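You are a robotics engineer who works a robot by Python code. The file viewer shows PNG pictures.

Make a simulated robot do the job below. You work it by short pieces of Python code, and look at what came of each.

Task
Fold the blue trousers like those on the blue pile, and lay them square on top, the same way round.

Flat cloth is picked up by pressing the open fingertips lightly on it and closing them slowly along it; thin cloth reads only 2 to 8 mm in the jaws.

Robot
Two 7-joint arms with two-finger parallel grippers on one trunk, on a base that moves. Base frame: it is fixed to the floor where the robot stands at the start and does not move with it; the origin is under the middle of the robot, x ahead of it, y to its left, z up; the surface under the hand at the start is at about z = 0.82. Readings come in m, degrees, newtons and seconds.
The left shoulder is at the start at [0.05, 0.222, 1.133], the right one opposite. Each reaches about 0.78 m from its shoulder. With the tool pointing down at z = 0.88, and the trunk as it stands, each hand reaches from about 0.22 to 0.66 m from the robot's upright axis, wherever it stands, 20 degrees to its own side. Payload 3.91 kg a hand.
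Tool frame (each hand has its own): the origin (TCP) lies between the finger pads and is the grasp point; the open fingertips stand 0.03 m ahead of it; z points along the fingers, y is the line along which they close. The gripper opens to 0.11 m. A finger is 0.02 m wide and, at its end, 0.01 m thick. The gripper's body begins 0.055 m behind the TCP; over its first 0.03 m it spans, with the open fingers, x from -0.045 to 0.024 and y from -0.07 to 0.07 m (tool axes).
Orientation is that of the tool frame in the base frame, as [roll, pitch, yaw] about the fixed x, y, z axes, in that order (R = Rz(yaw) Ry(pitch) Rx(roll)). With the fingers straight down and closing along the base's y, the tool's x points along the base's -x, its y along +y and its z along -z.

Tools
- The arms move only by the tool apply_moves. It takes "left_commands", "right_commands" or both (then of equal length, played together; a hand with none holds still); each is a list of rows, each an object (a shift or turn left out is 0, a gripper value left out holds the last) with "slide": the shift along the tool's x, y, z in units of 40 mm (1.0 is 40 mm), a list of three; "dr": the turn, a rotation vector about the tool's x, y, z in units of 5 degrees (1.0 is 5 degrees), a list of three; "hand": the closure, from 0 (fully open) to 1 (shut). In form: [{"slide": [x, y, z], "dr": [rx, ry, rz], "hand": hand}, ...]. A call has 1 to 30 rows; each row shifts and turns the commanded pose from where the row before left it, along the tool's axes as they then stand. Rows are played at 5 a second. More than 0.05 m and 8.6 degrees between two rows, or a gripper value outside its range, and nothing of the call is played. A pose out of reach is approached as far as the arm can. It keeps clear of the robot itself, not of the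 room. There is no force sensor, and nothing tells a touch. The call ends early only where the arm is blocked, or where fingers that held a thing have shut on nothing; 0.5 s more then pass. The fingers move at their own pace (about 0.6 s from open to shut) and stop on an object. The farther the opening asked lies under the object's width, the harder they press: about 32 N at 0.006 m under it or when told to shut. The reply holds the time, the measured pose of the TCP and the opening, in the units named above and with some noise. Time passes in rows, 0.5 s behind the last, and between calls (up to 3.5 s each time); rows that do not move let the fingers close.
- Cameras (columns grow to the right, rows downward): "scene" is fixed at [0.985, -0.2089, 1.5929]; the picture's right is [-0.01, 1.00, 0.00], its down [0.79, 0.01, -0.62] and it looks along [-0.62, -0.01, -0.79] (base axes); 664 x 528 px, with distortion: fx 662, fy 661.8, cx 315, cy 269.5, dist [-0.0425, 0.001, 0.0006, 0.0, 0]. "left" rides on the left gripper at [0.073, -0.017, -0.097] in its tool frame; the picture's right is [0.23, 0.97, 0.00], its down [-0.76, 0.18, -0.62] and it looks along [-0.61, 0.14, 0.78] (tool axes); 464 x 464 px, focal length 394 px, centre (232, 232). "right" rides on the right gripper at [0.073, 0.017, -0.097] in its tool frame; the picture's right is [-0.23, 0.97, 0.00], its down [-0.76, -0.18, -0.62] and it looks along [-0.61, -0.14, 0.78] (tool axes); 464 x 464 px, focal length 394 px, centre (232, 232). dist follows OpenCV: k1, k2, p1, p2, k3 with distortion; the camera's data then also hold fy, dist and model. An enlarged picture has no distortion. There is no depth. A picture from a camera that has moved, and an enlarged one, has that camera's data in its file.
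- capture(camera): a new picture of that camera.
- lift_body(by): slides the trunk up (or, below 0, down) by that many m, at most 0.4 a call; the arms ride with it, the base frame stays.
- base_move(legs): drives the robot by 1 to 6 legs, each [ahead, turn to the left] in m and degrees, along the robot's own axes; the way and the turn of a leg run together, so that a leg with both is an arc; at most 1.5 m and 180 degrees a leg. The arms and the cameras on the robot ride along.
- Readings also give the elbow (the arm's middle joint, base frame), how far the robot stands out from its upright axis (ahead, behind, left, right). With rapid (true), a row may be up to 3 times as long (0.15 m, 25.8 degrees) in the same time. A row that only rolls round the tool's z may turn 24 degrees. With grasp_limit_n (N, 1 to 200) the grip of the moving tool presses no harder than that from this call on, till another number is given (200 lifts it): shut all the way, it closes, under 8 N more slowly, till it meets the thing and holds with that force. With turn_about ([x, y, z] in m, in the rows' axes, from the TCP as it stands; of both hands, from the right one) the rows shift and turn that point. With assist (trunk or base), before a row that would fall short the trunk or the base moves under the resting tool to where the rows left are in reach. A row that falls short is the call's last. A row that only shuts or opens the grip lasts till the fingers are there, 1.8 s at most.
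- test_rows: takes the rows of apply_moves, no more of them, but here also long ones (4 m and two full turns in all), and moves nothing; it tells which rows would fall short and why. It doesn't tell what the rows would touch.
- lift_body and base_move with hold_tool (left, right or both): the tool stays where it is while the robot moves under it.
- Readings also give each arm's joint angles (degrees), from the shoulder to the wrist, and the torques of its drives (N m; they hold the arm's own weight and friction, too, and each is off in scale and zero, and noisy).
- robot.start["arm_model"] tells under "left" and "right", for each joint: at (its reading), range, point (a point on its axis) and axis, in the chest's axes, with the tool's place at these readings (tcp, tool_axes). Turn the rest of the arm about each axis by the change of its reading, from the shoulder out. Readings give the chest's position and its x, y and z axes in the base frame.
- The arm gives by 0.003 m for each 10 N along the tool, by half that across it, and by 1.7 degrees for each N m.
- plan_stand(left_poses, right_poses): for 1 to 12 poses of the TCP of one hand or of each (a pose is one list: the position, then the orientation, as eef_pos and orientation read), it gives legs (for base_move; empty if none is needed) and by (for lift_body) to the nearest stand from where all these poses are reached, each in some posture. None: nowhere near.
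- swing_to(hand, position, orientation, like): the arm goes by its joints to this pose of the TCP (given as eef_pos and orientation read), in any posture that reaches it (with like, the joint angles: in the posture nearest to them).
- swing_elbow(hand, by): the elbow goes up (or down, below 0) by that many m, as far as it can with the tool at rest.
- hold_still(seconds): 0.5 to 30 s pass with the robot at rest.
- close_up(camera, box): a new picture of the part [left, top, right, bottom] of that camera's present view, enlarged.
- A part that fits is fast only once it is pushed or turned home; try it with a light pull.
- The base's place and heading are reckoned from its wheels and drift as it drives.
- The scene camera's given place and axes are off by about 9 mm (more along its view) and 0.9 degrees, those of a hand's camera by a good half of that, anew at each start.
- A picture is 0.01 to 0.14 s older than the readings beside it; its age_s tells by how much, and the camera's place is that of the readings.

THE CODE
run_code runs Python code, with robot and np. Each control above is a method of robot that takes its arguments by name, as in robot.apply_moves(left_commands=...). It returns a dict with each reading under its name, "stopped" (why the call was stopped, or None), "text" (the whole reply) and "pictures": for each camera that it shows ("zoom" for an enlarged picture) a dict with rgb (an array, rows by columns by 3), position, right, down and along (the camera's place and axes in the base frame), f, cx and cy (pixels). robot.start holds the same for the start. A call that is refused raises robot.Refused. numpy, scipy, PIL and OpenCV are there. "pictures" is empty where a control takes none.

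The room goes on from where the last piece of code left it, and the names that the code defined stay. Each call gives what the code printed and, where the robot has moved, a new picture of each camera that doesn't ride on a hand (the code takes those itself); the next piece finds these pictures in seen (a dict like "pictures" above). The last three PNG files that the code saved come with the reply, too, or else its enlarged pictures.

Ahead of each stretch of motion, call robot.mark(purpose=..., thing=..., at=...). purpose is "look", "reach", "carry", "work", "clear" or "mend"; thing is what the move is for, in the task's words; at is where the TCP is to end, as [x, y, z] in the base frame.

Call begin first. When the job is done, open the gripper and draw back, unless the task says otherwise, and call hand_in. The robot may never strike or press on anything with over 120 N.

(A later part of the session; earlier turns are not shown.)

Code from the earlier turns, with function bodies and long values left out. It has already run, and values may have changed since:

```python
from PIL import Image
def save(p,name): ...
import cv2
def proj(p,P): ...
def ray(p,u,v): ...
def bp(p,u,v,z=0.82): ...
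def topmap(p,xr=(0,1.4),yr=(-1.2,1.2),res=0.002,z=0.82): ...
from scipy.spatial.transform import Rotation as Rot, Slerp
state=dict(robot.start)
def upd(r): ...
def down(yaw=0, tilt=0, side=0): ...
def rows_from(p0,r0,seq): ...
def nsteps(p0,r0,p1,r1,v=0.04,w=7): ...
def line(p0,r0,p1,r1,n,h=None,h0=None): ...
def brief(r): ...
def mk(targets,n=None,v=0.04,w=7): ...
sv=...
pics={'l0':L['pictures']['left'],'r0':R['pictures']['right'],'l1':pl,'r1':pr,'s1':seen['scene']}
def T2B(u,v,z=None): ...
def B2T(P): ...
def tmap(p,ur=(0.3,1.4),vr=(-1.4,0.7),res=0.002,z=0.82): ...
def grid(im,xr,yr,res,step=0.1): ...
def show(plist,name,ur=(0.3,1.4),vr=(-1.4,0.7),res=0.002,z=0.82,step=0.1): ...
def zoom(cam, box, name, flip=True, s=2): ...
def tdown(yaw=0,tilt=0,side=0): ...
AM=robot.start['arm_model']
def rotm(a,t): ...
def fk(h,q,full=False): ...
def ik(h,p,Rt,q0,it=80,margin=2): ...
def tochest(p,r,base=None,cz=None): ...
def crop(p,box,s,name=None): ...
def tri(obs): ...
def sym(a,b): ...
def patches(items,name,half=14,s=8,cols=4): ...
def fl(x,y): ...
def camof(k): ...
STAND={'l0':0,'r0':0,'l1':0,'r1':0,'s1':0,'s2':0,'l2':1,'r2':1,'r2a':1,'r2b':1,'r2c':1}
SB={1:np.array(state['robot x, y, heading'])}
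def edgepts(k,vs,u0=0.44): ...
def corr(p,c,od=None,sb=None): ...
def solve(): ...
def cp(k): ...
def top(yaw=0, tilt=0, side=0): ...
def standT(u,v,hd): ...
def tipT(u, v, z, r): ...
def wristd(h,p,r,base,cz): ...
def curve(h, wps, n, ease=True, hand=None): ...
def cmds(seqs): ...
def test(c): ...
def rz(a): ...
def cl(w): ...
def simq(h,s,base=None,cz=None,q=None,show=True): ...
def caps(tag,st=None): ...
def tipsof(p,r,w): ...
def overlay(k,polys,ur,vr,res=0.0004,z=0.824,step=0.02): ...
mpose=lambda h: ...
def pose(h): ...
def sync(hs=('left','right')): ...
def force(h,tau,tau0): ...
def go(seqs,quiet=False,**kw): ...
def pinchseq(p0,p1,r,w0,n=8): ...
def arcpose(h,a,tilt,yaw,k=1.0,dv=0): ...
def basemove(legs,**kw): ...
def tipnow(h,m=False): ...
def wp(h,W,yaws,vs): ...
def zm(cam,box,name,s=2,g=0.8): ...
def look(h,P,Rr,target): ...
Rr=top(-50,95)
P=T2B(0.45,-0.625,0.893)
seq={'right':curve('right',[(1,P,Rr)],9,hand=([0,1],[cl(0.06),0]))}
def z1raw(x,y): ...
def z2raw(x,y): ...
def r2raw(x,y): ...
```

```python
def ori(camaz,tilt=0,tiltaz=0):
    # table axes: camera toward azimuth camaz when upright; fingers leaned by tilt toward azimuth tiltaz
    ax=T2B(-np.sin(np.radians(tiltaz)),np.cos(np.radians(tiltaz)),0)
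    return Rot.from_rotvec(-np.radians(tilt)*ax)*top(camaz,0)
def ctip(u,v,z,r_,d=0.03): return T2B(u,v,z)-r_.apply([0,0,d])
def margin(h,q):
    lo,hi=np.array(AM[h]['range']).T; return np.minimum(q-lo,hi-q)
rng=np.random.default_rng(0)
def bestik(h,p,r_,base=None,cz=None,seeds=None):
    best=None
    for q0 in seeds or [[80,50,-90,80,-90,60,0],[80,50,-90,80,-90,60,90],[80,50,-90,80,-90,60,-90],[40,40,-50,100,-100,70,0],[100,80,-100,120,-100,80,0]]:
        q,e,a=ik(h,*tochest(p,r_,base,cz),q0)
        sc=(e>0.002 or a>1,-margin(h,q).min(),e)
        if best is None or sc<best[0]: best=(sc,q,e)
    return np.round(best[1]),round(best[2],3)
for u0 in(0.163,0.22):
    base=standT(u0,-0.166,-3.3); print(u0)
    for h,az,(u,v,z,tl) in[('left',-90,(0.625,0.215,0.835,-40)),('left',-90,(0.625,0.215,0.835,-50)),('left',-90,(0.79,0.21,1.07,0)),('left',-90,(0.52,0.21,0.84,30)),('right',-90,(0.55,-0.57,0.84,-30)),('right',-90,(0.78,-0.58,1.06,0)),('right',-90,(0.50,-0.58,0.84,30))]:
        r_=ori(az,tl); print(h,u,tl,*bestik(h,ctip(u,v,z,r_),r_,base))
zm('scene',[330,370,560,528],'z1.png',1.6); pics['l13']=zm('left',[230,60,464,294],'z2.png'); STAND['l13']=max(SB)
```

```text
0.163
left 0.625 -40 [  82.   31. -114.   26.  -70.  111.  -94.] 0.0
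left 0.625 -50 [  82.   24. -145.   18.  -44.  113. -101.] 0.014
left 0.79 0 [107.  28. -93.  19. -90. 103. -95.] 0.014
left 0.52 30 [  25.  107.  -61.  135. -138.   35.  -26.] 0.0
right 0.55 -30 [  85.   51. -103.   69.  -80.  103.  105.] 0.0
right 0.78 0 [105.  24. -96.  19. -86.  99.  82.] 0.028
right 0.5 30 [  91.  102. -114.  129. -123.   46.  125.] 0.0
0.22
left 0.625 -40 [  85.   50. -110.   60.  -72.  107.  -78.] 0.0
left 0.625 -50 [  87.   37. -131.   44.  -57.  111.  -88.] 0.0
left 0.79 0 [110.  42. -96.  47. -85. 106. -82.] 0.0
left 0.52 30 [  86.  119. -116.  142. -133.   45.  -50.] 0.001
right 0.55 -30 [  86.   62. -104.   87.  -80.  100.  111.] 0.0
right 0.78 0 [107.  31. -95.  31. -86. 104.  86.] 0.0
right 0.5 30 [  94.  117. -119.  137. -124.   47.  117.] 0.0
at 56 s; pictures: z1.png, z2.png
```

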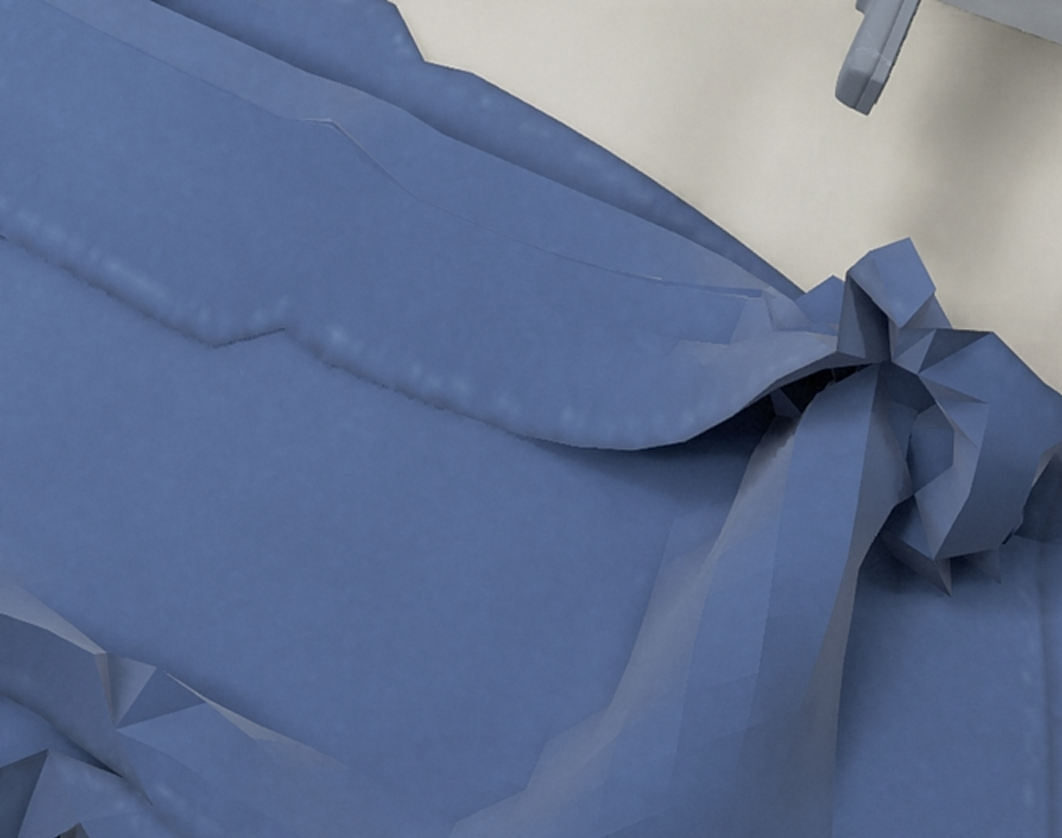

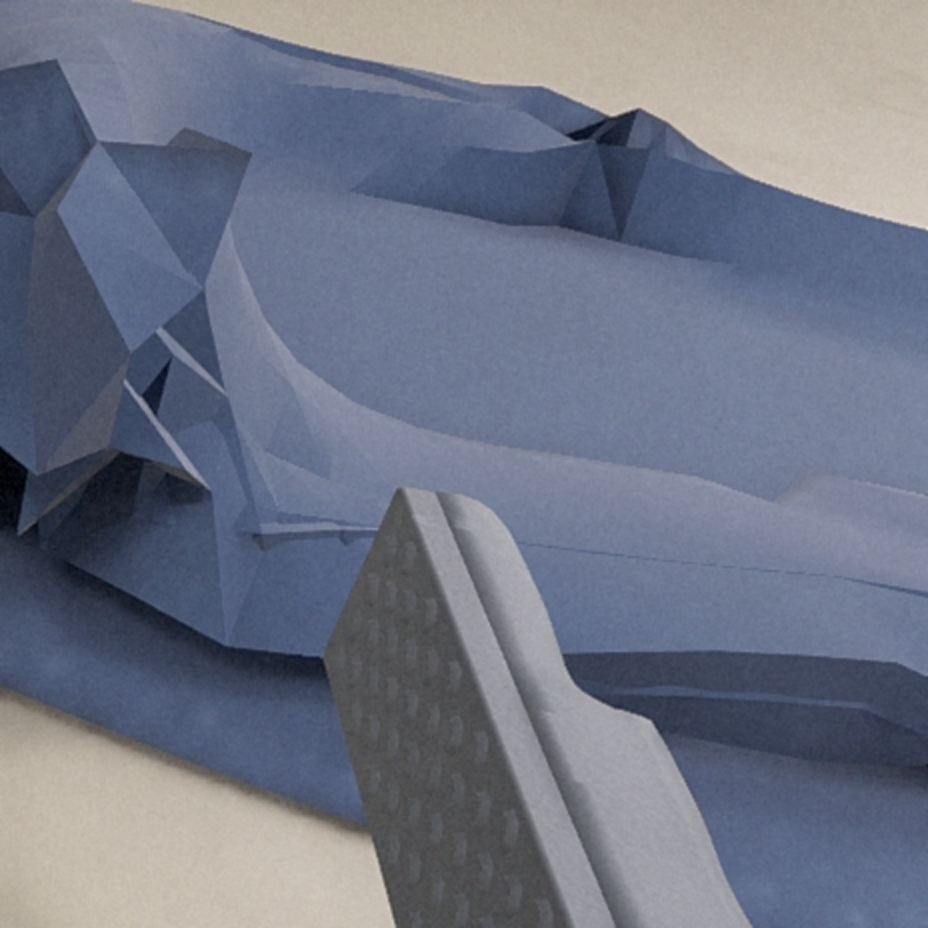

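```python
RL=ori(-90,-35); RR=ori(-90,0)
seq={'left':curve('left',[(0.45,ctip(0.57,0.25,0.93,ori(-40,35)),ori(-40,35)),(1,ctip(0.645,0.215,0.885,RL),RL)],25,hand=([0,1],[cl(0.06),cl(0.04)])),
     'right':curve('right',[(0.5,ctip(0.52,-0.62,0.91,top(-60,45)),top(-60,45)),(1,ctip(0.55,-0.59,0.895,RR),RR)],25)}
c=cmds(seq); test(c)
for h in seq: simq(h,seq[h])
```

```text
left_commands 25 max step 0.011 m 7.6 deg
right_commands 25 max step 0.007 m 5.3 deg
left hand would fall short: row 23, 24, 25 (row 23: joint 1, 2 at its end (1 is at the shoulder); short by 0.006 m and 3.0 degrees; another posture of the arm reaches the last pose; with assist the robot looks for a place from which the rows are in reach)
left 4 [  62.  117. -115.  124.  -94.  -32.  -20.] 0.0 0.0
left 8 [ 32. 122. -74. 130. -50. -11. -57.] 0.0 0.0
left 12 [-10. 142. -35. 125. -29.  -0. -61.] 0.0 0.0
left 16 [-26. 138. -13. 101. -30.  41. -68.] 0.0 0.0
left 20 [-52. 144.   5.  73. -26.  72. -83.] 0.0 0.0
left 23 [-64. 145.  18.  60. -35.  86. -87.] 0.0121 3.3
left 24 [-64. 145.  19.  61. -36.  86. -88.] 0.0216 5.9
left 25 [-64. 145.  19.  62. -38.  87. -89.] 0.0296 8.1
right 4 [ -28.    4.   15.  134.  -52.  -46. -120.] 0.0 0.0
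right 8 [ -14.    8.   14.  139.  -32.  -75. -140.] 0.0 0.0
right 12 [   6.    9.   15.  134.  -23. -104. -151.] 0.0 0.0
right 16 [  28.   -7.   27.  123.  -39. -113. -164.] 0.0 0.0
right 20 [  48.  -16.   45.  112.  -56. -113. -169.] 0.0 0.0
right 24 [  61.  -17.   59.  102.  -65. -113. -166.] 0.0 0.0
at 56 s; pictures: scene
```

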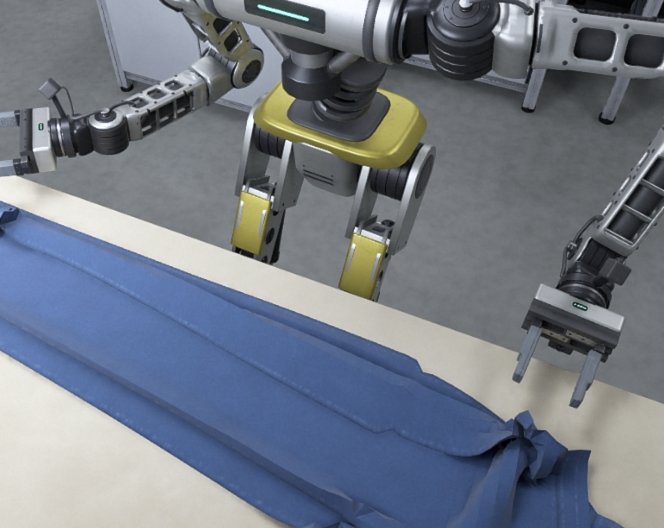

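```python
def W(p):
    b=state['robot x, y, heading']; return B2T(rz(b[2]).apply(p)+[b[0],b[1],state['chest position'][2]])
def gripper_low(p,Rt,w=0.11):
    pts=[[sx*0.01,sy*(w/2+0.01),0.03] for sx in(-1,1) for sy in(-1,1)]+[[x,y,z] for x in(-0.045,0.024) for y in(-0.07,0.07) for z in(-0.055,-0.085)]+[[0.095,0,-0.085]]
    P=np.array([W(p+Rt@np.array(a)) for a in pts]); P=P[P[:,0]>0.43]
    return round(P[:,2].min(),3) if len(P) else None
def swingsim(h,q1,n=9,w=0.11):
    q0=np.array(state[h+'_joint angles'])
    for s in np.linspace(0,1,n):
        p,Rt,pts,_=fk(h,q0+(np.array(q1)-q0)*s,True); print('  ',round(s,2),np.round(W(p),2),'elb',np.round(W(pts[3]),2),'low',gripper_low(p,Rt,w))
for name,wl in {'a':[(0.35,ctip(0.68,0.25,0.91,top(0,65)),top(0,65)),(0.7,ctip(0.68,0.23,0.92,ori(-45,10)),ori(-45,10)),(1,ctip(0.645,0.215,0.885,RL),RL)],
  'b':[(0.3,ctip(0.72,0.25,0.91,top(0,75)),top(0,75)),(0.7,ctip(0.72,0.23,0.92,ori(-45,15)),ori(-45,15)),(1,ctip(0.645,0.215,0.885,RL),RL)]}.items():
    s=curve('left',wl,28); test(cmds({'left':s})); simq('left',s)
q,e,a=ik('left',*tochest(ctip(0.645,0.215,0.90,RL),RL),[82,40,-110,45,-70,105,-85]); print(np.round(q),e); swingsim('left',q,w=0.06)
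for q0 in([60,50,-70,100,-90,85,100],[60,50,-70,100,90,-85,-80],[30,50,-40,110,-110,100,80]):
    q,e,a=ik('right',*tochest(ctip(0.55,-0.59,0.91,RR),RR),q0); print(np.round(q),e); swingsim('right',q)
```

```text
left_commands 28 max step 0.021 m 8.9 deg
left hand would fall short: row 25, 26, 27, 28 (row 25: joint 1, 2 at its end (1 is at the shoulder); short by 0.005 m and 5.0 degrees; another posture of the arm reaches the last pose; with assist the robot looks for a place from which the rows are in reach)
left 4 [  69.  104. -122.  117.  -81.  -42.  -22.] 0.0 0.0
left 8 [  72.   97. -108.  116.  -43.  -27.  -51.] 0.0 0.0
left 12 [  68.   93.  -88.  113.   36.  -24. -129.] 0.0 0.0
left 15 [ 133.   81. -145.  106.   76.  -44. -170.] 0.0056 3.3
left 16 [ 132.   75. -145.  105.   78.  -49. -170.] 0.012 7.1
left 17 [ 131.   69. -145.  104.   80.  -54. -170.] 0.0186 11.1
left 18 [ 130.   64. -145.  104.   81.  -58. -170.] 0.0255 15.1
left 19 [ 129.   61. -145.  104.   82.  -61. -170.] 0.0343 20.1
left 20 [ 128.   59. -145.  105.   82.  -62. -170.] 0.0453 26.4
left 21 [ 127.   57. -145.  106.   83.  -62. -170.] 0.0557 32.3
left 22 [ 126.   55. -145.  107.   83.  -63. -170.] 0.0655 37.7
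left 23 [ 125.   54. -145.  108.   83.  -64. -170.] 0.0747 42.7
left 24 [ 123.   53. -145.  109.   82.  -64. -170.] 0.0832 47.2
left 25 [ 124.   56. -145.  113.   78.  -64. -170.] 0.0958 51.0
left 26 [ 123.   57. -145.  116.   76.  -64. -170.] 0.1099 54.2
left 27 [ 122.   56. -145.  117.   74.  -64. -170.] 0.1157 57.2
left 28 [ 121.   55. -145.  118.   74.  -65. -170.] 0.121 59.7
left_commands 28 max step 0.028 m 8.9 deg
left hand would fall short: row 24, 25, 26, 27, 28 (row 24: joint 1, 2 at its end (1 is at the shoulder); short by 0.004 m and 4.0 degrees; another posture of the arm reaches the last pose; with assist the robot looks for a place from which the rows are in reach)
left 4 [  71.   99. -122.  114.  -78.  -44.  -23.] 0.0 0.0
left 8 [  78.   87. -114.  107.  -48.  -32.  -44.] 0.0 0.0
left 12 [  98.   85. -119.  105.   33.  -19. -129.] 0.0001 0.0
left 15 [ 128.   73. -145.  100.   76.  -34. -170.] 0.0051 3.3
left 16 [ 128.   68. -145.   99.   77.  -40. -170.] 0.0109 7.0
left 17 [ 128.   64. -145.   99.   78.  -45. -170.] 0.017 10.7
left 18 [ 127.   60. -145.   98.   79.  -50. -170.] 0.0234 14.6
left 19 [ 126.   57. -145.   98.   80.  -53. -170.] 0.0321 19.8
left 20 [ 126.   56. -145.  100.   80.  -55. -170.] 0.0435 26.5
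left 21 [ 125.   55. -145.  101.   80.  -57. -170.] 0.0542 32.6
left 22 [ 124.   54. -145.  103.   80.  -58. -170.] 0.0642 38.2
left 23 [ 123.   53. -145.  105.   80.  -60. -170.] 0.0736 43.2
left 24 [ 123.   52. -145.  106.   80.  -62. -170.] 0.0824 47.7
left 25 [ 122.   51. -145.  109.   80.  -63. -170.] 0.0907 51.7
left 26 [ 123.   57. -145.  116.   75.  -62. -170.] 0.1096 54.5
left 27 [ 122.   56. -145.  117.   74.  -64. -170.] 0.1155 57.3
left 28 [ 121.   55. -145.  118.   74.  -65. -170.] 0.1209 59.7
[  92.   35. -115.   35.  -69.  113.  -90.] 3.2773877351502646e-05
   0.0 [0.48 0.28 0.88] elb [0.18 0.35 1.15] low 0.836
   0.12 [0.53 0.29 0.81] elb [0.22 0.35 1.13] low 0.771
   0.25 [0.57 0.31 0.75] elb [0.26 0.35 1.11] low 0.713
   0.38 [0.6  0.32 0.72] elb [0.31 0.34 1.1 ] low 0.681
   0.5 [0.63 0.33 0.72] elb [0.35 0.32 1.1 ] low 0.681
   0.62 [0.65 0.32 0.74] elb [0.39 0.3  1.1 ] low 0.71
   0.75 [0.66 0.3  0.79] elb [0.43 0.27 1.11] low 0.752
   0.88 [0.67 0.26 0.85] elb [0.46 0.24 1.12] low 0.805
   1.0 [0.66 0.21 0.92] elb [0.49 0.2  1.13] low 0.877
[ 68.  75. -65. 101. -95.  95. 111.] 4.789549772427084e-06
   0.0 [ 0.45 -0.62  0.89] elb [ 0.05 -0.39  0.87] low 0.841
   0.12 [ 0.57 -0.53  0.95] elb [ 0.11 -0.44  0.85] low 0.859
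   0.25 [ 0.63 -0.42  1.  ] elb [ 0.18 -0.48  0.85] low 0.894
   0.38 [ 0.64 -0.33  1.01] elb [ 0.23 -0.53  0.87] low 0.911
   0.5 [ 0.63 -0.28  0.99] elb [ 0.28 -0.57  0.91] low 0.907
   0.62 [ 0.63 -0.3   0.95] elb [ 0.31 -0.6   0.96] low 0.877
   0.75 [ 0.62 -0.37  0.92] elb [ 0.32 -0.64  1.01] low 0.852
   0.88 [ 0.6  -0.48  0.92] elb [ 0.31 -0.66  1.06] low 0.865
   1.0 [ 0.55 -0.59  0.94] elb [ 0.28 -0.68  1.11] low 0.91
[ 68.  75. -65. 101.  85. -95. -69.] 4.791207046650998e-06
   0.0 [ 0.45 -0.62  0.89] elb [ 0.05 -0.39  0.87] low 0.841
   0.12 [ 0.54 -0.59  0.9 ] elb [ 0.11 -0.44  0.85] low 0.83
   0.25 [ 0.61 -0.54  0.91] elb [ 0.18 -0.48  0.85] low 0.835
   0.38 [ 0.66 -0.5   0.91] elb [ 0.23 -0.53  0.87] low 0.846
   0.5 [ 0.69 -0.47  0.91] elb [ 0.28 -0.57  0.91] low 0.839
   0.62 [ 0.68 -0.48  0.9 ] elb [ 0.31 -0.6   0.96] low 0.834
   0.75 [ 0.66 -0.51  0.9 ] elb [ 0.32 -0.64  1.01] low 0.841
   0.88 [ 0.61 -0.55  0.91] elb [ 0.31 -0.66  1.06] low 0.866
   1.0 [ 0.55 -0.59  0.94] elb [ 0.28 -0.68  1.11] low 0.91
[  39.   64.  -25.  101. -107.  110.  109.] 5.236559482447006e-06
   0.0 [ 0.45 -0.62  0.89] elb [ 0.05 -0.39  0.87] low 0.841
   0.12 [ 0.55 -0.56  0.93] elb [ 0.09 -0.43  0.86] low 0.85
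   0.25 [ 0.61 -0.48  0.96] elb [ 0.14 -0.47  0.85] low 0.866
   0.38 [ 0.63 -0.41  0.97] elb [ 0.18 -0.51  0.86] low 0.875
   0.5 [ 0.64 -0.37  0.95] elb [ 0.22 -0.55  0.88] low 0.875
   0.62 [ 0.63 -0.38  0.93] elb [ 0.26 -0.58  0.91] low 0.854
   0.75 [ 0.61 -0.42  0.91] elb [ 0.28 -0.61  0.95] low 0.839
   0.88 [ 0.59 -0.5   0.91] elb [ 0.29 -0.64  1.  ] low 0.857
   1.0 [ 0.55 -0.59  0.94] elb [ 0.28 -0.66  1.04] low 0.91
at 56 s; pictures: scene
```

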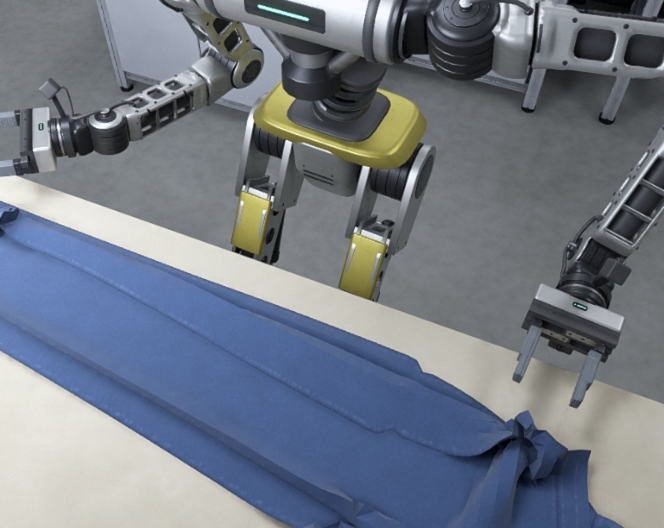

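```python
RL=ori(90,-35); RR=ori(-90,0)
sL=curve('left',[(0.35,ctip(0.66,0.25,0.915,top(5,62)),top(5,62)),(0.7,ctip(0.67,0.23,0.92,ori(45,10)),ori(45,10)),(1,ctip(0.645,0.215,0.885,RL),RL)],30,hand=([0,1],[cl(0.06),cl(0.04)]))
sR=curve('right',[(0.5,ctip(0.58,-0.64,0.92,top(-45,45)),top(-45,45)),(1,ctip(0.55,-0.59,0.895,RR),RR)],30)
seq={'left':sL,'right':sR}; test(cmds(seq))
for h in seq: simq(h,seq[h])
def lowT(p,r_,w):
    pts=[[sx*0.01,sy*(w/2+0.01),0.03] for sx in(-1,1) for sy in(-1,1)]+[[x,y,z] for x in(-0.045,0.024) for y in(-0.07,0.07) for z in(-0.055,-0.085)]+[[0.095,0,-0.085]]
    P=np.array([B2T(p+r_.apply(a)) for a in pts]); P=P[P[:,0]>0.43]; return np.round(P[P[:,2].argmin()],3)
for i in range(0,30,3): print(lowT(*sL[i][:2],0.06),lowT(*sR[i][:2],0.11))
```

```text
left_commands 30 max step 0.017 m 8.0 deg
right_commands 30 max step 0.011 m 5.2 deg
every row is in reach
left 4 [  68.  106. -122.  120.  -81.  -43.  -23.] 0.0 0.0
left 8 [  69.  102. -107.  122.  -40.  -30.  -55.] 0.0001 0.0
left 12 [ 65.  95. -89. 121.  15. -36. -97.] 0.0001 0.0
left 16 [  73.   83.  -78.  111.   61.  -63. -114.] 0.0 0.0
left 20 [  79.   70.  -75.   90.   82.  -86. -112.] 0.0 0.0
left 24 [  82.   55.  -79.   69.   83. -106.  -96.] 0.0 0.0
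left 28 [  86.   42.  -93.   45.   93. -113.  -89.] 0.0 0.0
right 4 [ -27.    8.   16.  131.  -52.  -43. -118.] 0.0 0.0
right 8 [ -15.   18.   14.  132.  -27.  -65. -136.] 0.0 0.0
right 12 [   1.   23.   14.  129.  -10.  -87. -146.] 0.0 0.0
right 16 [  15.   24.   15.  122.   -1. -106. -149.] 0.0 0.0
right 20 [  35.   -3.   31.  114.  -32. -113. -169.] 0.0 0.0
right 22 [  42.   -8.   38.  110.  -42. -113. -170.] 0.002 0.8
right 23 [  46.  -10.   41.  108.  -47. -113. -170.] 0.0022 0.9
right 24 [  50.  -12.   45.  107.  -51. -113. -170.] 0.0018 0.7
right 28 [  60.  -16.   57.  102.  -63. -113. -168.] 0.0 0.0
[0.44  0.355 0.841] [ 0.457 -0.518  0.846]
[0.476 0.344 0.859] [ 0.497 -0.538  0.866]
[0.517 0.331 0.882] [ 0.521 -0.533  0.888]
[0.643 0.293 0.902] [ 0.604 -0.599  0.909]
[0.652 0.284 0.906] [ 0.62  -0.593  0.913]
[0.648 0.272 0.908] [ 0.525 -0.677  0.911]
[0.639 0.256 0.912] [ 0.513 -0.659  0.905]
[0.693 0.198 0.914] [ 0.502 -0.636  0.902]
[0.697 0.22  0.892] [ 0.494 -0.613  0.899]
[0.685 0.224 0.872] [ 0.488 -0.591  0.897]
at 56 s; pictures: scene
```

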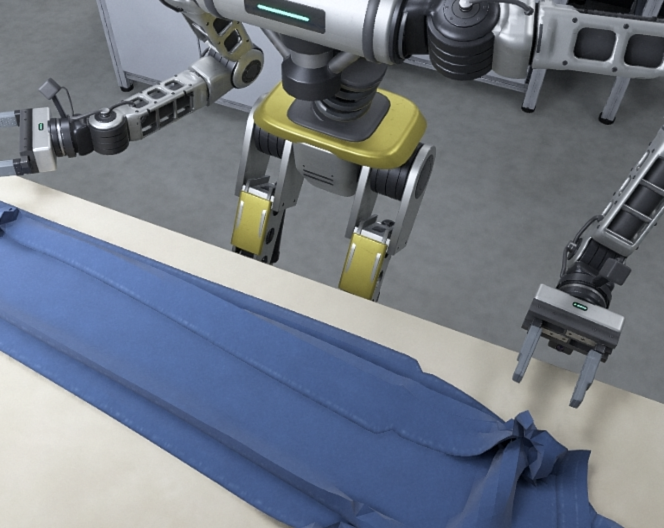

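```python
sL=curve('left',[(0.12,ctip(0.53,0.275,0.915,top(-2,80)),top(-2,80)),(0.35,ctip(0.66,0.25,0.94,top(5,62)),top(5,62)),(0.7,ctip(0.67,0.23,0.925,ori(45,10)),ori(45,10)),(1,ctip(0.645,0.215,0.885,RL),RL)],30,hand=([0,1],[cl(0.06),cl(0.04)]))
seq={'left':sL,'right':sR}
if test(cmds(seq)):
    robot.mark(purpose='mend',thing='the folded-back edge of the top leg',at=sL[-1][0].tolist())
    r=go(seq); brief(r); caps('14')
```

```text
left_commands 30 max step 0.029 m 8.0 deg
right_commands 30 max step 0.011 m 5.2 deg
every row is in reach
left tcpT [0.6612 0.2153 0.9095] err mm [-1.   0.3 -0.1] ang [-0.  -0.  -0.1] w 0.042 tau [14.27, -1.09, 3.36, -1.49, 0.06, -0.71, 0.0]
right tcpT [ 0.5493 -0.5901  0.9251] err mm [-0.7 -0.1  0.1] ang [-0.  -0.1 -0. ] w 0.11 tau [10.62, 1.62, -7.11, 2.91, 0.12, 0.05, -0.02]
t 62.9 stopped None
left [0.6928, -0.0602, 0.9095] [-145.0, 0.0, 66.9] 0.042 q [85.8, 35.8, -100.5, 33.4, 99.2, -115.0, -89.8]
right [0.2751, -0.7578, 0.9251] [-179.9, 0.0, -113.0] 0.11 q [60.6, -16.1, 58.6, 101.6, -64.1, -115.2, -164.9]
base [0.0858, -0.2147, -26.3] out [0.63, 0.29, 0.51, 0.5] chest [0.0854, -0.2173, 1.1338] trunk [-0.375, 0.107]
at 63 s; pictures: scene, l.png, r.png
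```

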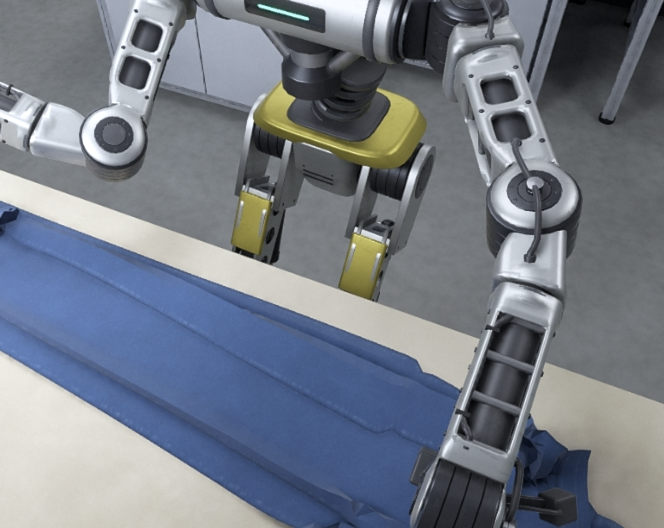

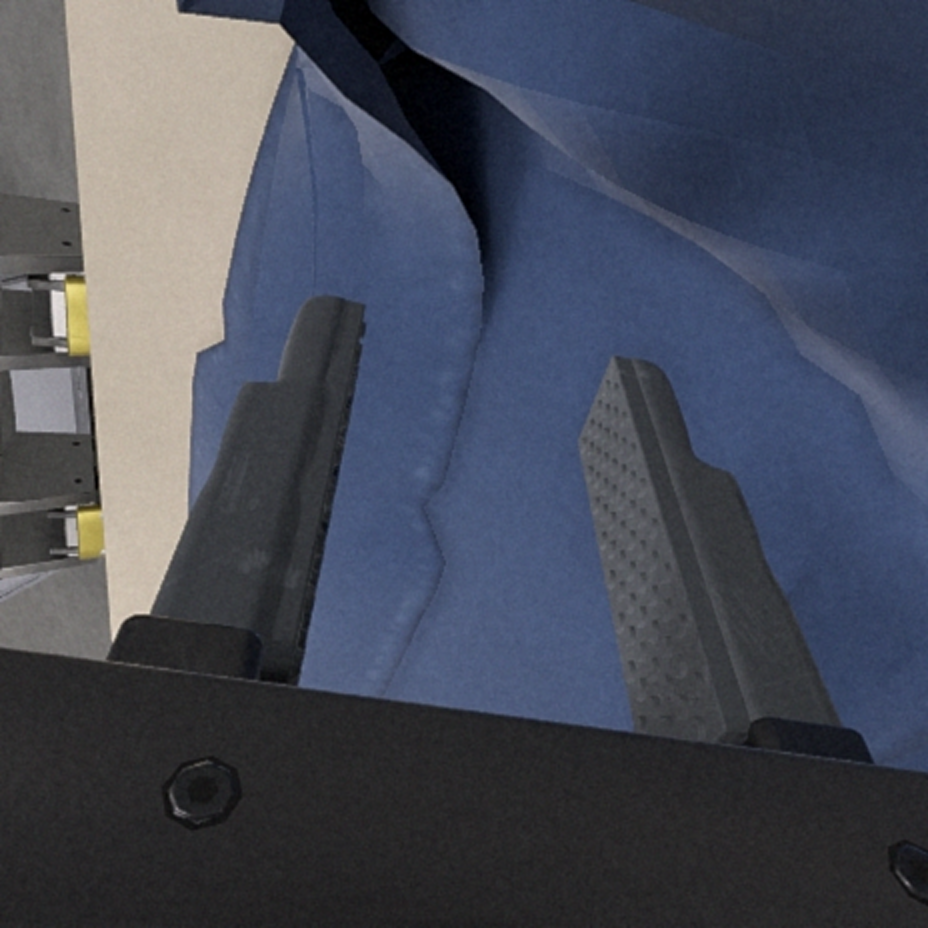

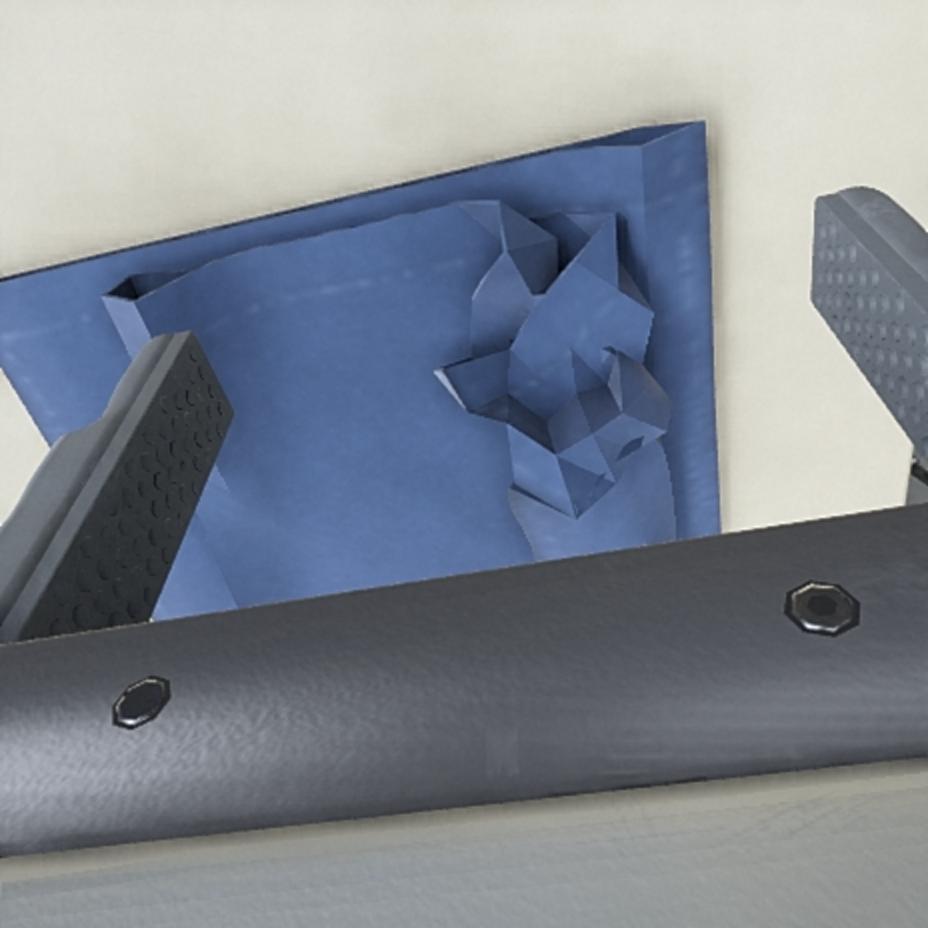

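```python
pics['r14a']=zm('right',[200,80,370,270],'z1.png',g=0.7); pics['l14a']=zm('left',[110,0,300,190],'z2.png',g=0.6)
STAND['r14a']=STAND['l14a']=max(SB)
def zr(k,x,y,s=2): return (cp(k),(x+0.5)/s-0.5,(y+0.5)/s-0.5)
for nm,o in {'tab tip':[zr('r14',435,372),zr('r12a',516,285)],'fin tip':[zr('r14',576,518),zr('r12a',222,245)],'hem inner':[zr('r14',103,296),zr('r12a',668,72)],
  'notch':[zr('l14',426,505),(cp('s12'),392,428)],'notch2':[zr('l14',444,562),(cp('s12'),377,432)]}.items():
    Xp,e=tri(o); print(nm,np.round(B2T(Xp),4),e)
# flap edge: intersect left-camera edge rays with the scene camera's edge curve
sc=[(330+x*230/1062,365+y*230/1062*1.0) for x,y in[(284,329),(400,385),(520,435),(580,447),(635,450),(688,441),(730,418),(790,378),(838,352)]]
print(cp('s12')['position'])
```

```text
tab tip [ 0.5735 -0.5485  0.8456] [array([ 0.1, -0.9]), array([-1.5, -0.8])]
fin tip [ 0.5437 -0.5128  0.8723] [array([-0.,  0.]), array([0., 0.])]
hem inner [ 0.6524 -0.5854  0.8402] [array([-0. ,  0.4]), array([0.4, 0.2])]
notch [0.6074 0.1255 0.821 ] [array([1.4, 0.4]), array([ 0.3, -0.7])]
notch2 [0.6207 0.1107 0.8233] [array([1.8, 0.4]), array([ 0.3, -0.9])]
[ 0.97134836 -0.21025037  1.5767282 ]
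at 63 s; pictures: z1.png, z2.png
```

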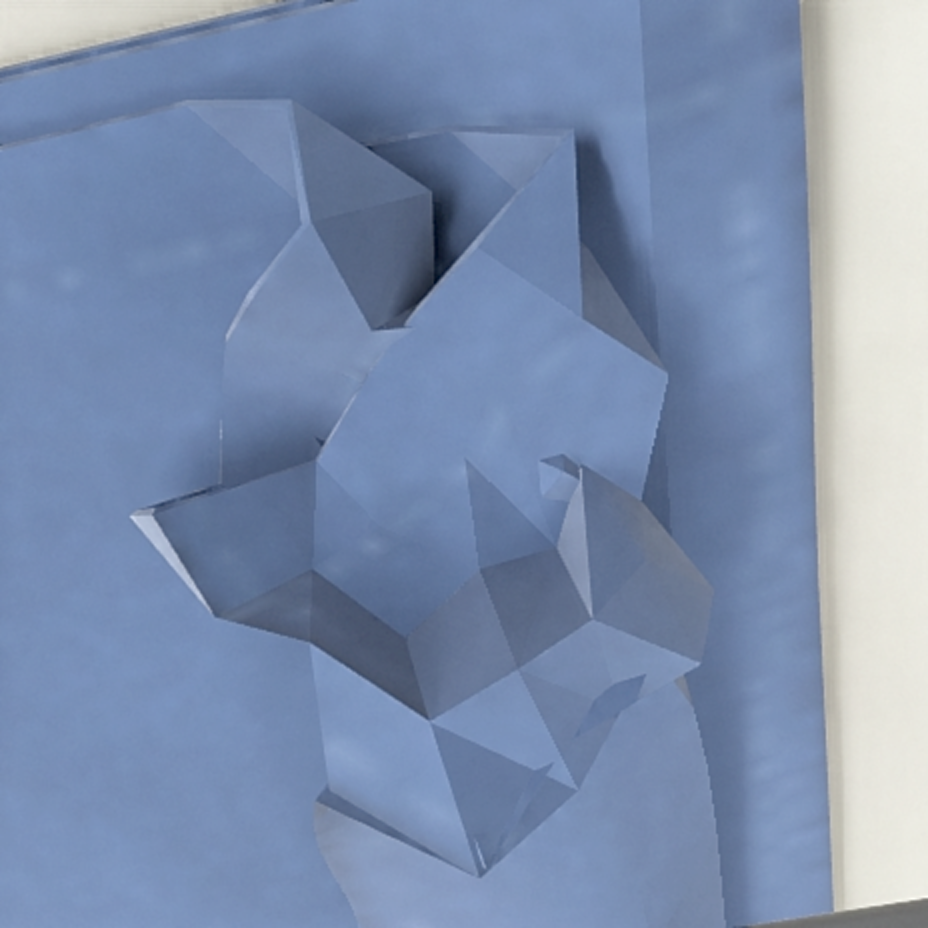

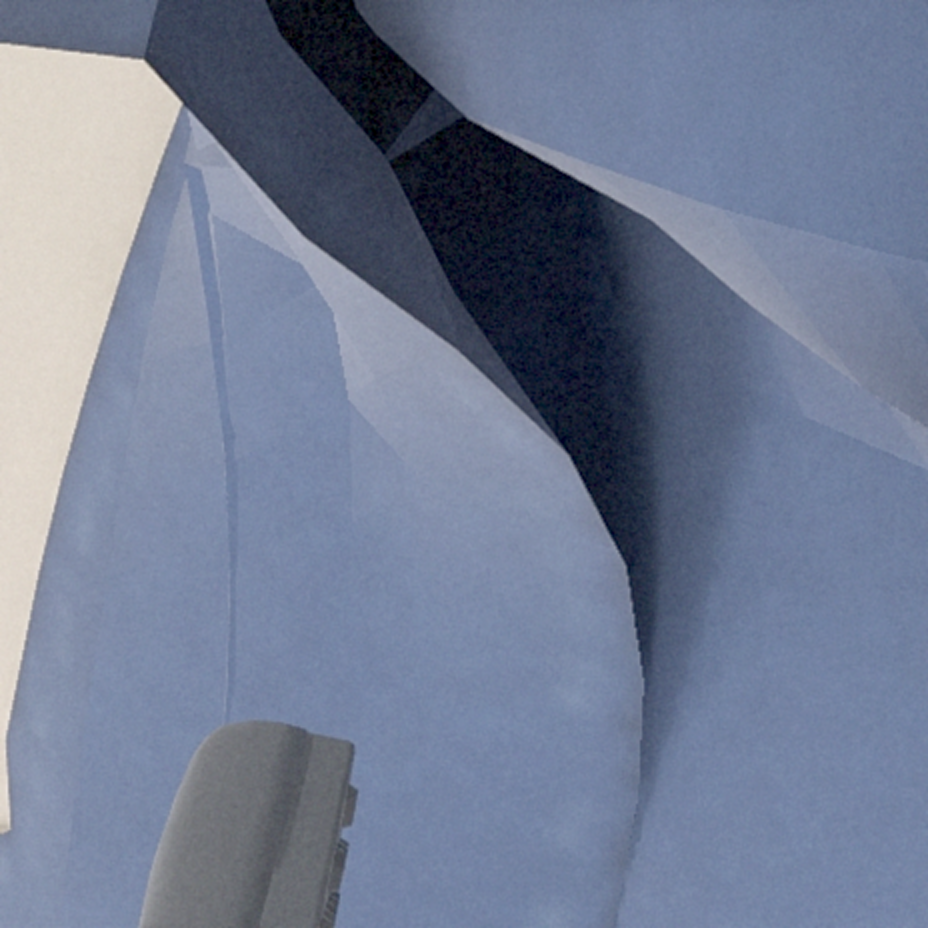

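```python
def curve_tri(oa,kb,poly,s):
    poly=np.array(poly,float); t=np.linspace(0,len(poly)-1,200); best=None
    for x,y in zip(np.interp(t,range(len(poly)),poly[:,0]),np.interp(t,range(len(poly)),poly[:,1])):
        Xp,e=tri([oa,zr(kb,x,y,s)]); er=np.abs(e[0]).sum()
        if best is None or er<best[0]: best=(er,Xp,(round(x),round(y)))
    return np.round(B2T(best[1]),4),best[2],round(best[0],1)
poly=[(0,428),(60,443),(145,450),(208,441),(245,420),(300,385),(380,338)]
for a in[(635,820),(643,690),(628,567),(570,455),(460,295),(387,158)]: print(a,curve_tri(zr('l14a',*a),'s12a',poly,1.6))
for nm,o in {'tab b':[zr('r14a',216,617),zr('r12a',428,295)],'tab c':[zr('r14a',316,460),zr('r12a',513,425)],'tab d':[zr('r14a',313,570),zr('r12a',430,388)],'face':[zr('r14a',574,130),zr('r12a',645,505)],'face2':[zr('r14a',667,374),zr('r12a',582,572)],'ridge':[zr('r14a',431,719),zr('r12a',366,270)]}.items():
    Xp,e=tri(o); print(nm,np.round(B2T(Xp),4),e)
Image.fromarray(np.hstack([overlay('l14',[],(0.48,0.72),(0.08,0.32),res=0.0004,z=0.83),overlay('r14',[],(0.47,0.71),(-0.64,-0.44),res=0.0004,z=0.83)])).save('m.png')
for q0 in([68,75,-65,101,-95,95,111],[68,75,-65,101,85,-95,-69]):
    rr=ori(-90,-30); q,e,a=ik('right',*tochest(ctip(0.60,-0.555,0.92,rr),rr),q0); print(np.round(q),e); swingsim('right',q)
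```

```text
(635, 820) (array([0.6262, 0.2113, 0.856 ]), (106, 447), np.float64(0.1))
(643, 690) (array([0.6201, 0.2195, 0.8492]), (144, 450), np.float64(0.0))
(628, 567) (array([0.6131, 0.2275, 0.8449]), (184, 444), np.float64(0.2))
(570, 455) (array([0.6066, 0.236 , 0.8484]), (232, 427), np.float64(0.3))
(460, 295) (array([0.5941, 0.2458, 0.8514]), (292, 390), np.float64(0.7))
(387, 158) (array([0.5831, 0.2534, 0.8501]), (337, 364), np.float64(1.3))
tab b [ 0.5671 -0.5363  0.8498] [array([ 0.1, -1.1]), array([-0.9, -0.5])]
tab c [ 0.5538 -0.5446  0.835 ] [array([ 0.1, -0.6]), array([-0.5, -0.2])]
tab d [ 0.5563 -0.5345  0.8416] [array([ 0. , -0.4]), array([-0.4, -0.2])]
face [ 0.5241 -0.5655  0.8323] [array([-9.1, 45.6]), array([36.6, 10.9])]
face2 [ 0.5147 -0.5476  0.8363] [array([ 0.2, -1.1]), array([-1. , -0.4])]
ridge [ 0.5456 -0.5288  0.8647] [array([ 0.1, -1.1]), array([-0.9, -0.5])]
[  93.   42. -101.   56.  -78.  113.  101.] 1.045477246531725e-05
   0.0 [ 0.55 -0.59  0.92] elb [ 0.46 -0.34  1.  ] low 0.895
   0.12 [ 0.62 -0.69  1.09] elb [ 0.48 -0.37  1.02] low 1.032
   0.25 [ 0.67 -0.68  1.31] elb [ 0.48 -0.4   1.04] low 1.219
   0.38 [ 0.7  -0.53  1.46] elb [ 0.49 -0.43  1.06] low 1.35
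   0.5 [ 0.74 -0.34  1.47] elb [ 0.48 -0.46  1.08] low 1.359
   0.62 [ 0.78 -0.23  1.33] elb [ 0.48 -0.49  1.1 ] low 1.234
   0.75 [ 0.79 -0.25  1.14] elb [ 0.47 -0.52  1.12] low 1.066
   0.88 [ 0.73 -0.39  0.99] elb [ 0.45 -0.56  1.13] low 0.936
   1.0 [ 0.61 -0.55  0.95] elb [ 0.42 -0.59  1.14] low 0.888
[  93.   42. -101.   56.  102. -113.  -79.] 1.048854111627277e-05
   0.0 [ 0.55 -0.59  0.92] elb [ 0.46 -0.34  1.  ] low 0.895
   0.12 [ 0.65 -0.59  1.04] elb [ 0.48 -0.37  1.02] low 0.991
   0.25 [ 0.71 -0.54  1.14] elb [ 0.48 -0.4   1.04] low 1.082
   0.38 [ 0.74 -0.47  1.18] elb [ 0.49 -0.43  1.06] low 1.125
   0.5 [ 0.75 -0.42  1.16] elb [ 0.48 -0.46  1.08] low 1.112
   0.62 [ 0.75 -0.41  1.1 ] elb [ 0.48 -0.49  1.1 ] low 1.062
   0.75 [ 0.72 -0.44  1.04] elb [ 0.47 -0.52  1.12] low 1.001
   0.88 [ 0.67 -0.49  0.98] elb [ 0.45 -0.56  1.13] low 0.933
   1.0 [ 0.61 -0.55  0.95] elb [ 0.42 -0.59  1.14] low 0.888
at 63 s; pictures: m.png
```

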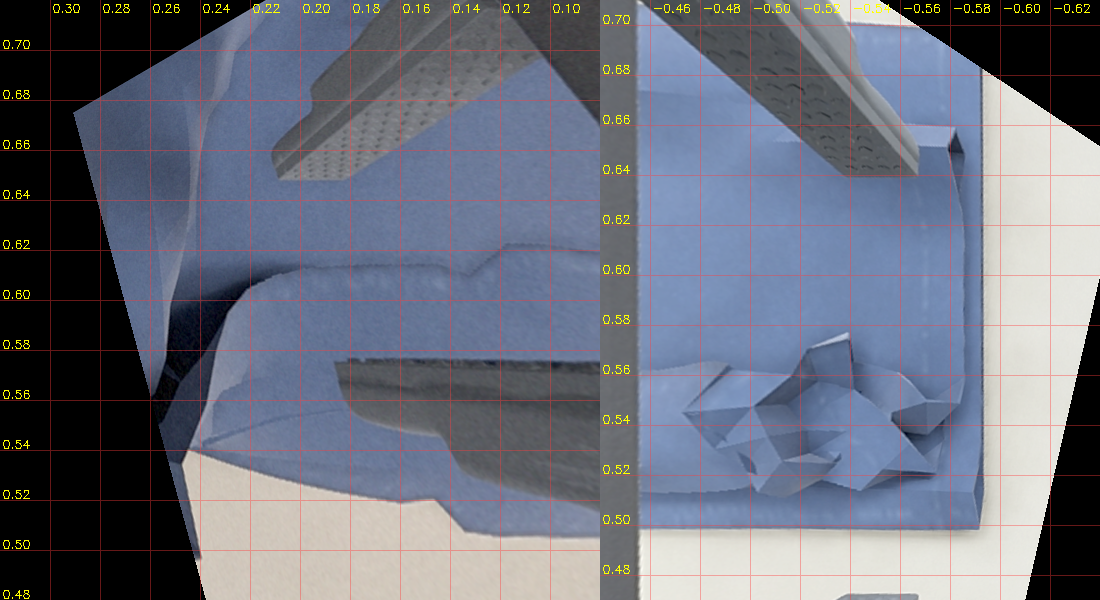

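```python
RL=ori(90,-38); RR=ori(-80,0)
def padpose(u,v,z,r_,w,side):
    # TCP pose that puts the tip of the pad lying toward 'side' (table vector) at (u,v,z)
    y=r_.apply([0,1,0]); s=np.sign(y@T2B(*side))
    return T2B(u,v,z)-r_.apply([0,s*w/2,0.03])
gl=padpose(0.622,0.226,0.832,RL,0.034,(1,0,0)); gr=padpose(0.549,-0.547,0.836,RR,0.032,(-1,0,0))
plan={'left':[(gl,RL),(padpose(0.596,0.226,0.831,RL,0.0,(1,0,0)),RL),(ctip(0.60,0.226,0.93,ori(90,-10)),ori(90,-10)),(ctip(0.70,0.226,1.04,ori(90,10)),ori(90,10)),(ctip(0.80,0.226,1.07,ori(90,20)),ori(90,20)),(ctip(0.66,0.226,0.97,ori(90,25)),ori(90,25)),(ctip(0.53,0.226,0.835,ori(90,30)),ori(90,30))],
 'right':[(gr,RR),(gr,RR),(ctip(0.56,-0.57,0.93,ori(-85,10)),ori(-85,10)),(ctip(0.70,-0.59,1.04,ori(-90,20)),ori(-90,20)),(ctip(0.79,-0.59,1.08,ori(-90,25)),ori(-90,25)),(ctip(0.66,-0.59,0.98,ori(-90,25)),ori(-90,25)),(ctip(0.51,-0.59,0.835,ori(-90,30)),ori(-90,30))]}
test(cmds({h:[(p,r_,None) for p,r_ in s] for h,s in plan.items()}))
for h,s in plan.items():
    q=state[h+'_joint angles']
    for p,r_ in s:
        q,e,a=ik(h,*tochest(p,r_),q,margin=0); print(h,np.round(q),round(e,4),np.round(W(fk(h,q,True)[2][3]),2))
```

```text
left_commands 7 max step 0.190 m 28.0 deg
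right_commands 7 max step 0.211 m 11.2 deg
right hand would fall short: row 7 (row 7: joint 3, 7 at its end (1 is at the shoulder); short by 0.176 m and 5.0 degrees; another posture of the arm reaches the last pose; with assist the robot looks for a place from which the rows are in reach)
left [  81.   42. -101.   44.  100. -112.  -86.] 0.0 [0.47 0.23 1.09]
left [  80.   45. -100.   49.  101. -110.  -83.] 0.0 [0.46 0.24 1.09]
left [  95.   69.  -94.   89.   95. -100.  -67.] 0.0 [0.36 0.32 1.14]
left [104.  61. -87.  77.  90. -97. -72.] 0.0 [0.39 0.3  1.17]
left [104.  46. -86.  51.  86. -88. -83.] 0.0001 [0.45 0.24 1.19]
left [ 94.  82. -88. 106.  80. -74. -61.] 0.0001 [0.3  0.34 1.14]
left [  79.  105. -106.  131.   51.  -44.  -45.] 0.0001 [0.19 0.35 1.14]
right [  52.  -23.   57.  101.  -57. -109. -165.] 0.0 [ 0.43 -0.3   0.97]
right [  52.  -23.   57.  101.  -57. -109. -165.] 0.0 [ 0.43 -0.3   0.97]
right [  65.  -21.   59.  110.  -62. -115. -172.] 0.0003 [ 0.47 -0.32  1.02]
right [  84.  -11.   59.   77.  -58. -108. -147.] 0.0 [ 0.5  -0.37  1.12]
right [  94.   -1.   60.   45.  -54.  -96. -130.] 0.0 [ 0.5  -0.42  1.17]
right [  75.  -17.   62.   96.  -51. -106. -158.] 0.0 [ 0.49 -0.34  1.07]
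right [  43.  -20.   72.  126.  -19. -111. -172.] 0.0 [ 0.4  -0.32  0.93]
at 63 s; pictures: scene
```

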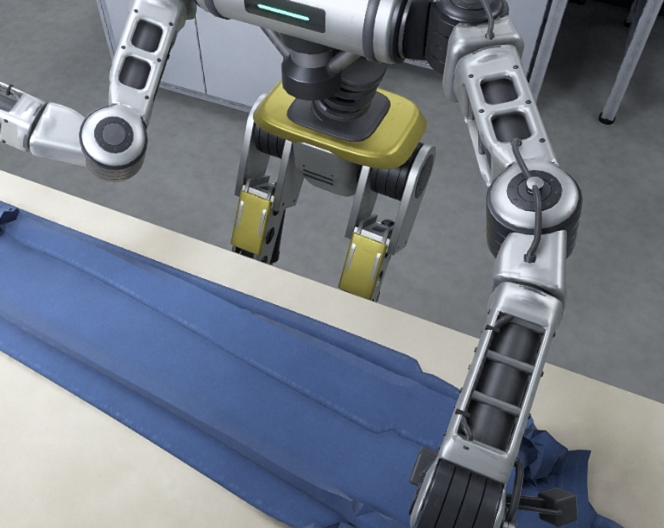

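```python
pp=ctip(0.565,-0.55,0.90,RR)
q,e,a=ik('right',*tochest(pp,RR),[68,65,-65,101,85,-95,-69]); print(np.round(q),e); swingsim('right',q)
robot.mark(purpose='mend',thing='the hem corner of the top leg',at=gr.tolist())
try:
    r=upd(robot.swing_to(hand='right',position=pp.tolist(),orientation=RR.as_euler('xyz',degrees=True).tolist(),like=q.tolist())); brief(r); sync(['right'])
    test(cmds({h:[(p,r_,None) for p,r_ in s] for h,s in plan.items()}))
except robot.Refused as ex: print('refused',ex)
```

```text
[ 68.  69. -65. 102.  83. -95. -72.] 4.847878609671623e-06
   0.0 [ 0.55 -0.59  0.92] elb [ 0.46 -0.34  1.  ] low 0.895
   0.12 [ 0.6  -0.64  1.03] elb [ 0.47 -0.39  1.  ] low 0.973
   0.25 [ 0.64 -0.65  1.13] elb [ 0.47 -0.44  1.01] low 1.064
   0.38 [ 0.67 -0.62  1.2 ] elb [ 0.46 -0.49  1.02] low 1.132
   0.5 [ 0.7  -0.57  1.21] elb [ 0.44 -0.53  1.04] low 1.152
   0.62 [ 0.71 -0.53  1.18] elb [ 0.42 -0.58  1.05] low 1.116
   0.75 [ 0.69 -0.52  1.1 ] elb [ 0.38 -0.61  1.06] low 1.042
   0.88 [ 0.65 -0.53  1.01] elb [ 0.35 -0.64  1.08] low 0.96
   1.0 [ 0.56 -0.55  0.93] elb [ 0.3  -0.67  1.09] low 0.9
t 68.0 stopped None
left [0.6928, -0.0605, 0.9095] [-145.0, 0.0, 66.9] 0.042 q [86.0, 35.8, -100.5, 33.4, 99.2, -115.2, -89.8]
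right [0.3052, -0.7271, 0.9299] [179.9, 0.0, -103.0] 0.11 q [65.9, 68.7, -62.7, 102.6, 82.7, -96.5, -71.7]
base [0.0858, -0.2147, -26.3] out [0.63, 0.29, 0.51, 0.56] chest [0.0853, -0.2173, 1.1326] trunk [-0.375, 0.107]
left_commands 7 max step 0.190 m 28.0 deg
right_commands 7 max step 0.211 m 11.2 deg
every row is in reach
at 68 s; pictures: scene
```

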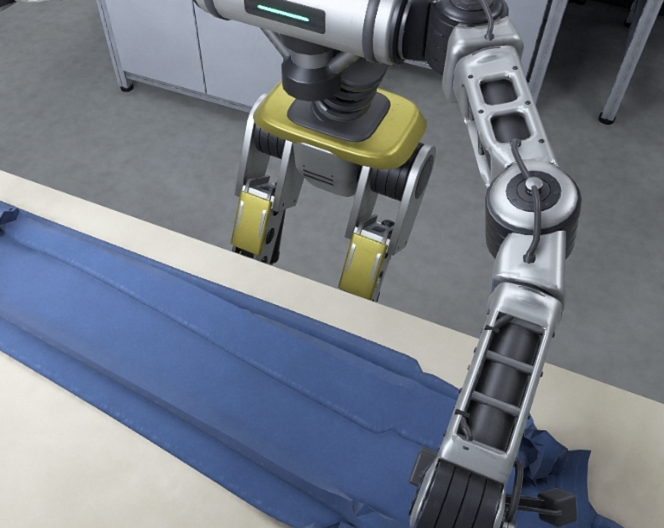

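```python
gr1=padpose(0.549,-0.550,0.856,RR,0.032,(-1,0,0))
seq={'left':curve('left',[(1,gl,RL)],6,hand=([0,1],[cl(0.04),cl(0.034)])),'right':curve('right',[(1,gr1,RR)],6,hand=([0,0.7,1],[0,cl(0.032),cl(0.032)]))}
robot.mark(purpose='mend',thing='the folded-back edge of the top leg',at=gl.tolist())
r=go(seq); caps('15')
def drawpts(k,pts,name,s=2,g=0.7):
    im=cv2.resize(np.clip((pics[k]['rgb']/255.)**g*255,0,255).astype(np.uint8),None,fx=s,fy=s,interpolation=cv2.INTER_CUBIC)
    for poly in pts:
        uv=(proj(cp(k),np.array(poly))[0]+0.5)*s; cv2.polylines(im,[uv.astype(np.int32)],True,(0,255,0),1)
    Image.fromarray(im).save(name)
drawpts('r15',tipsof(gr1-[0,0,0.02],RR,0.032)+[[T2B(0.5735,-0.5485,0.8456),T2B(0.567,-0.536,0.85),T2B(0.5563,-0.5345,0.8416),T2B(0.5538,-0.5446,0.835)]],'r.png')
drawpts('l15',tipsof(gl+T2B(-0.026,0,0),RL,0.034),'l.png')
```

```text
left tcpT [0.6262 0.2257 0.866 ] err mm [-0.9 -0.3 -0.1] ang [ 0.1 -0.3 -0.2] w 0.033 tau [13.05, -0.27, 3.75, -1.67, 0.14, -0.76, 0.03]
right tcpT [ 0.5656 -0.5467  0.8857] err mm [ 0.8  0.5 -0.3] ang [ 0.1  0.1 -0.1] w 0.0322 tau [8.48, 5.1, 7.85, 1.14, 0.15, 0.01, -0.06]
at 70 s; pictures: scene, r.png, l.png
```

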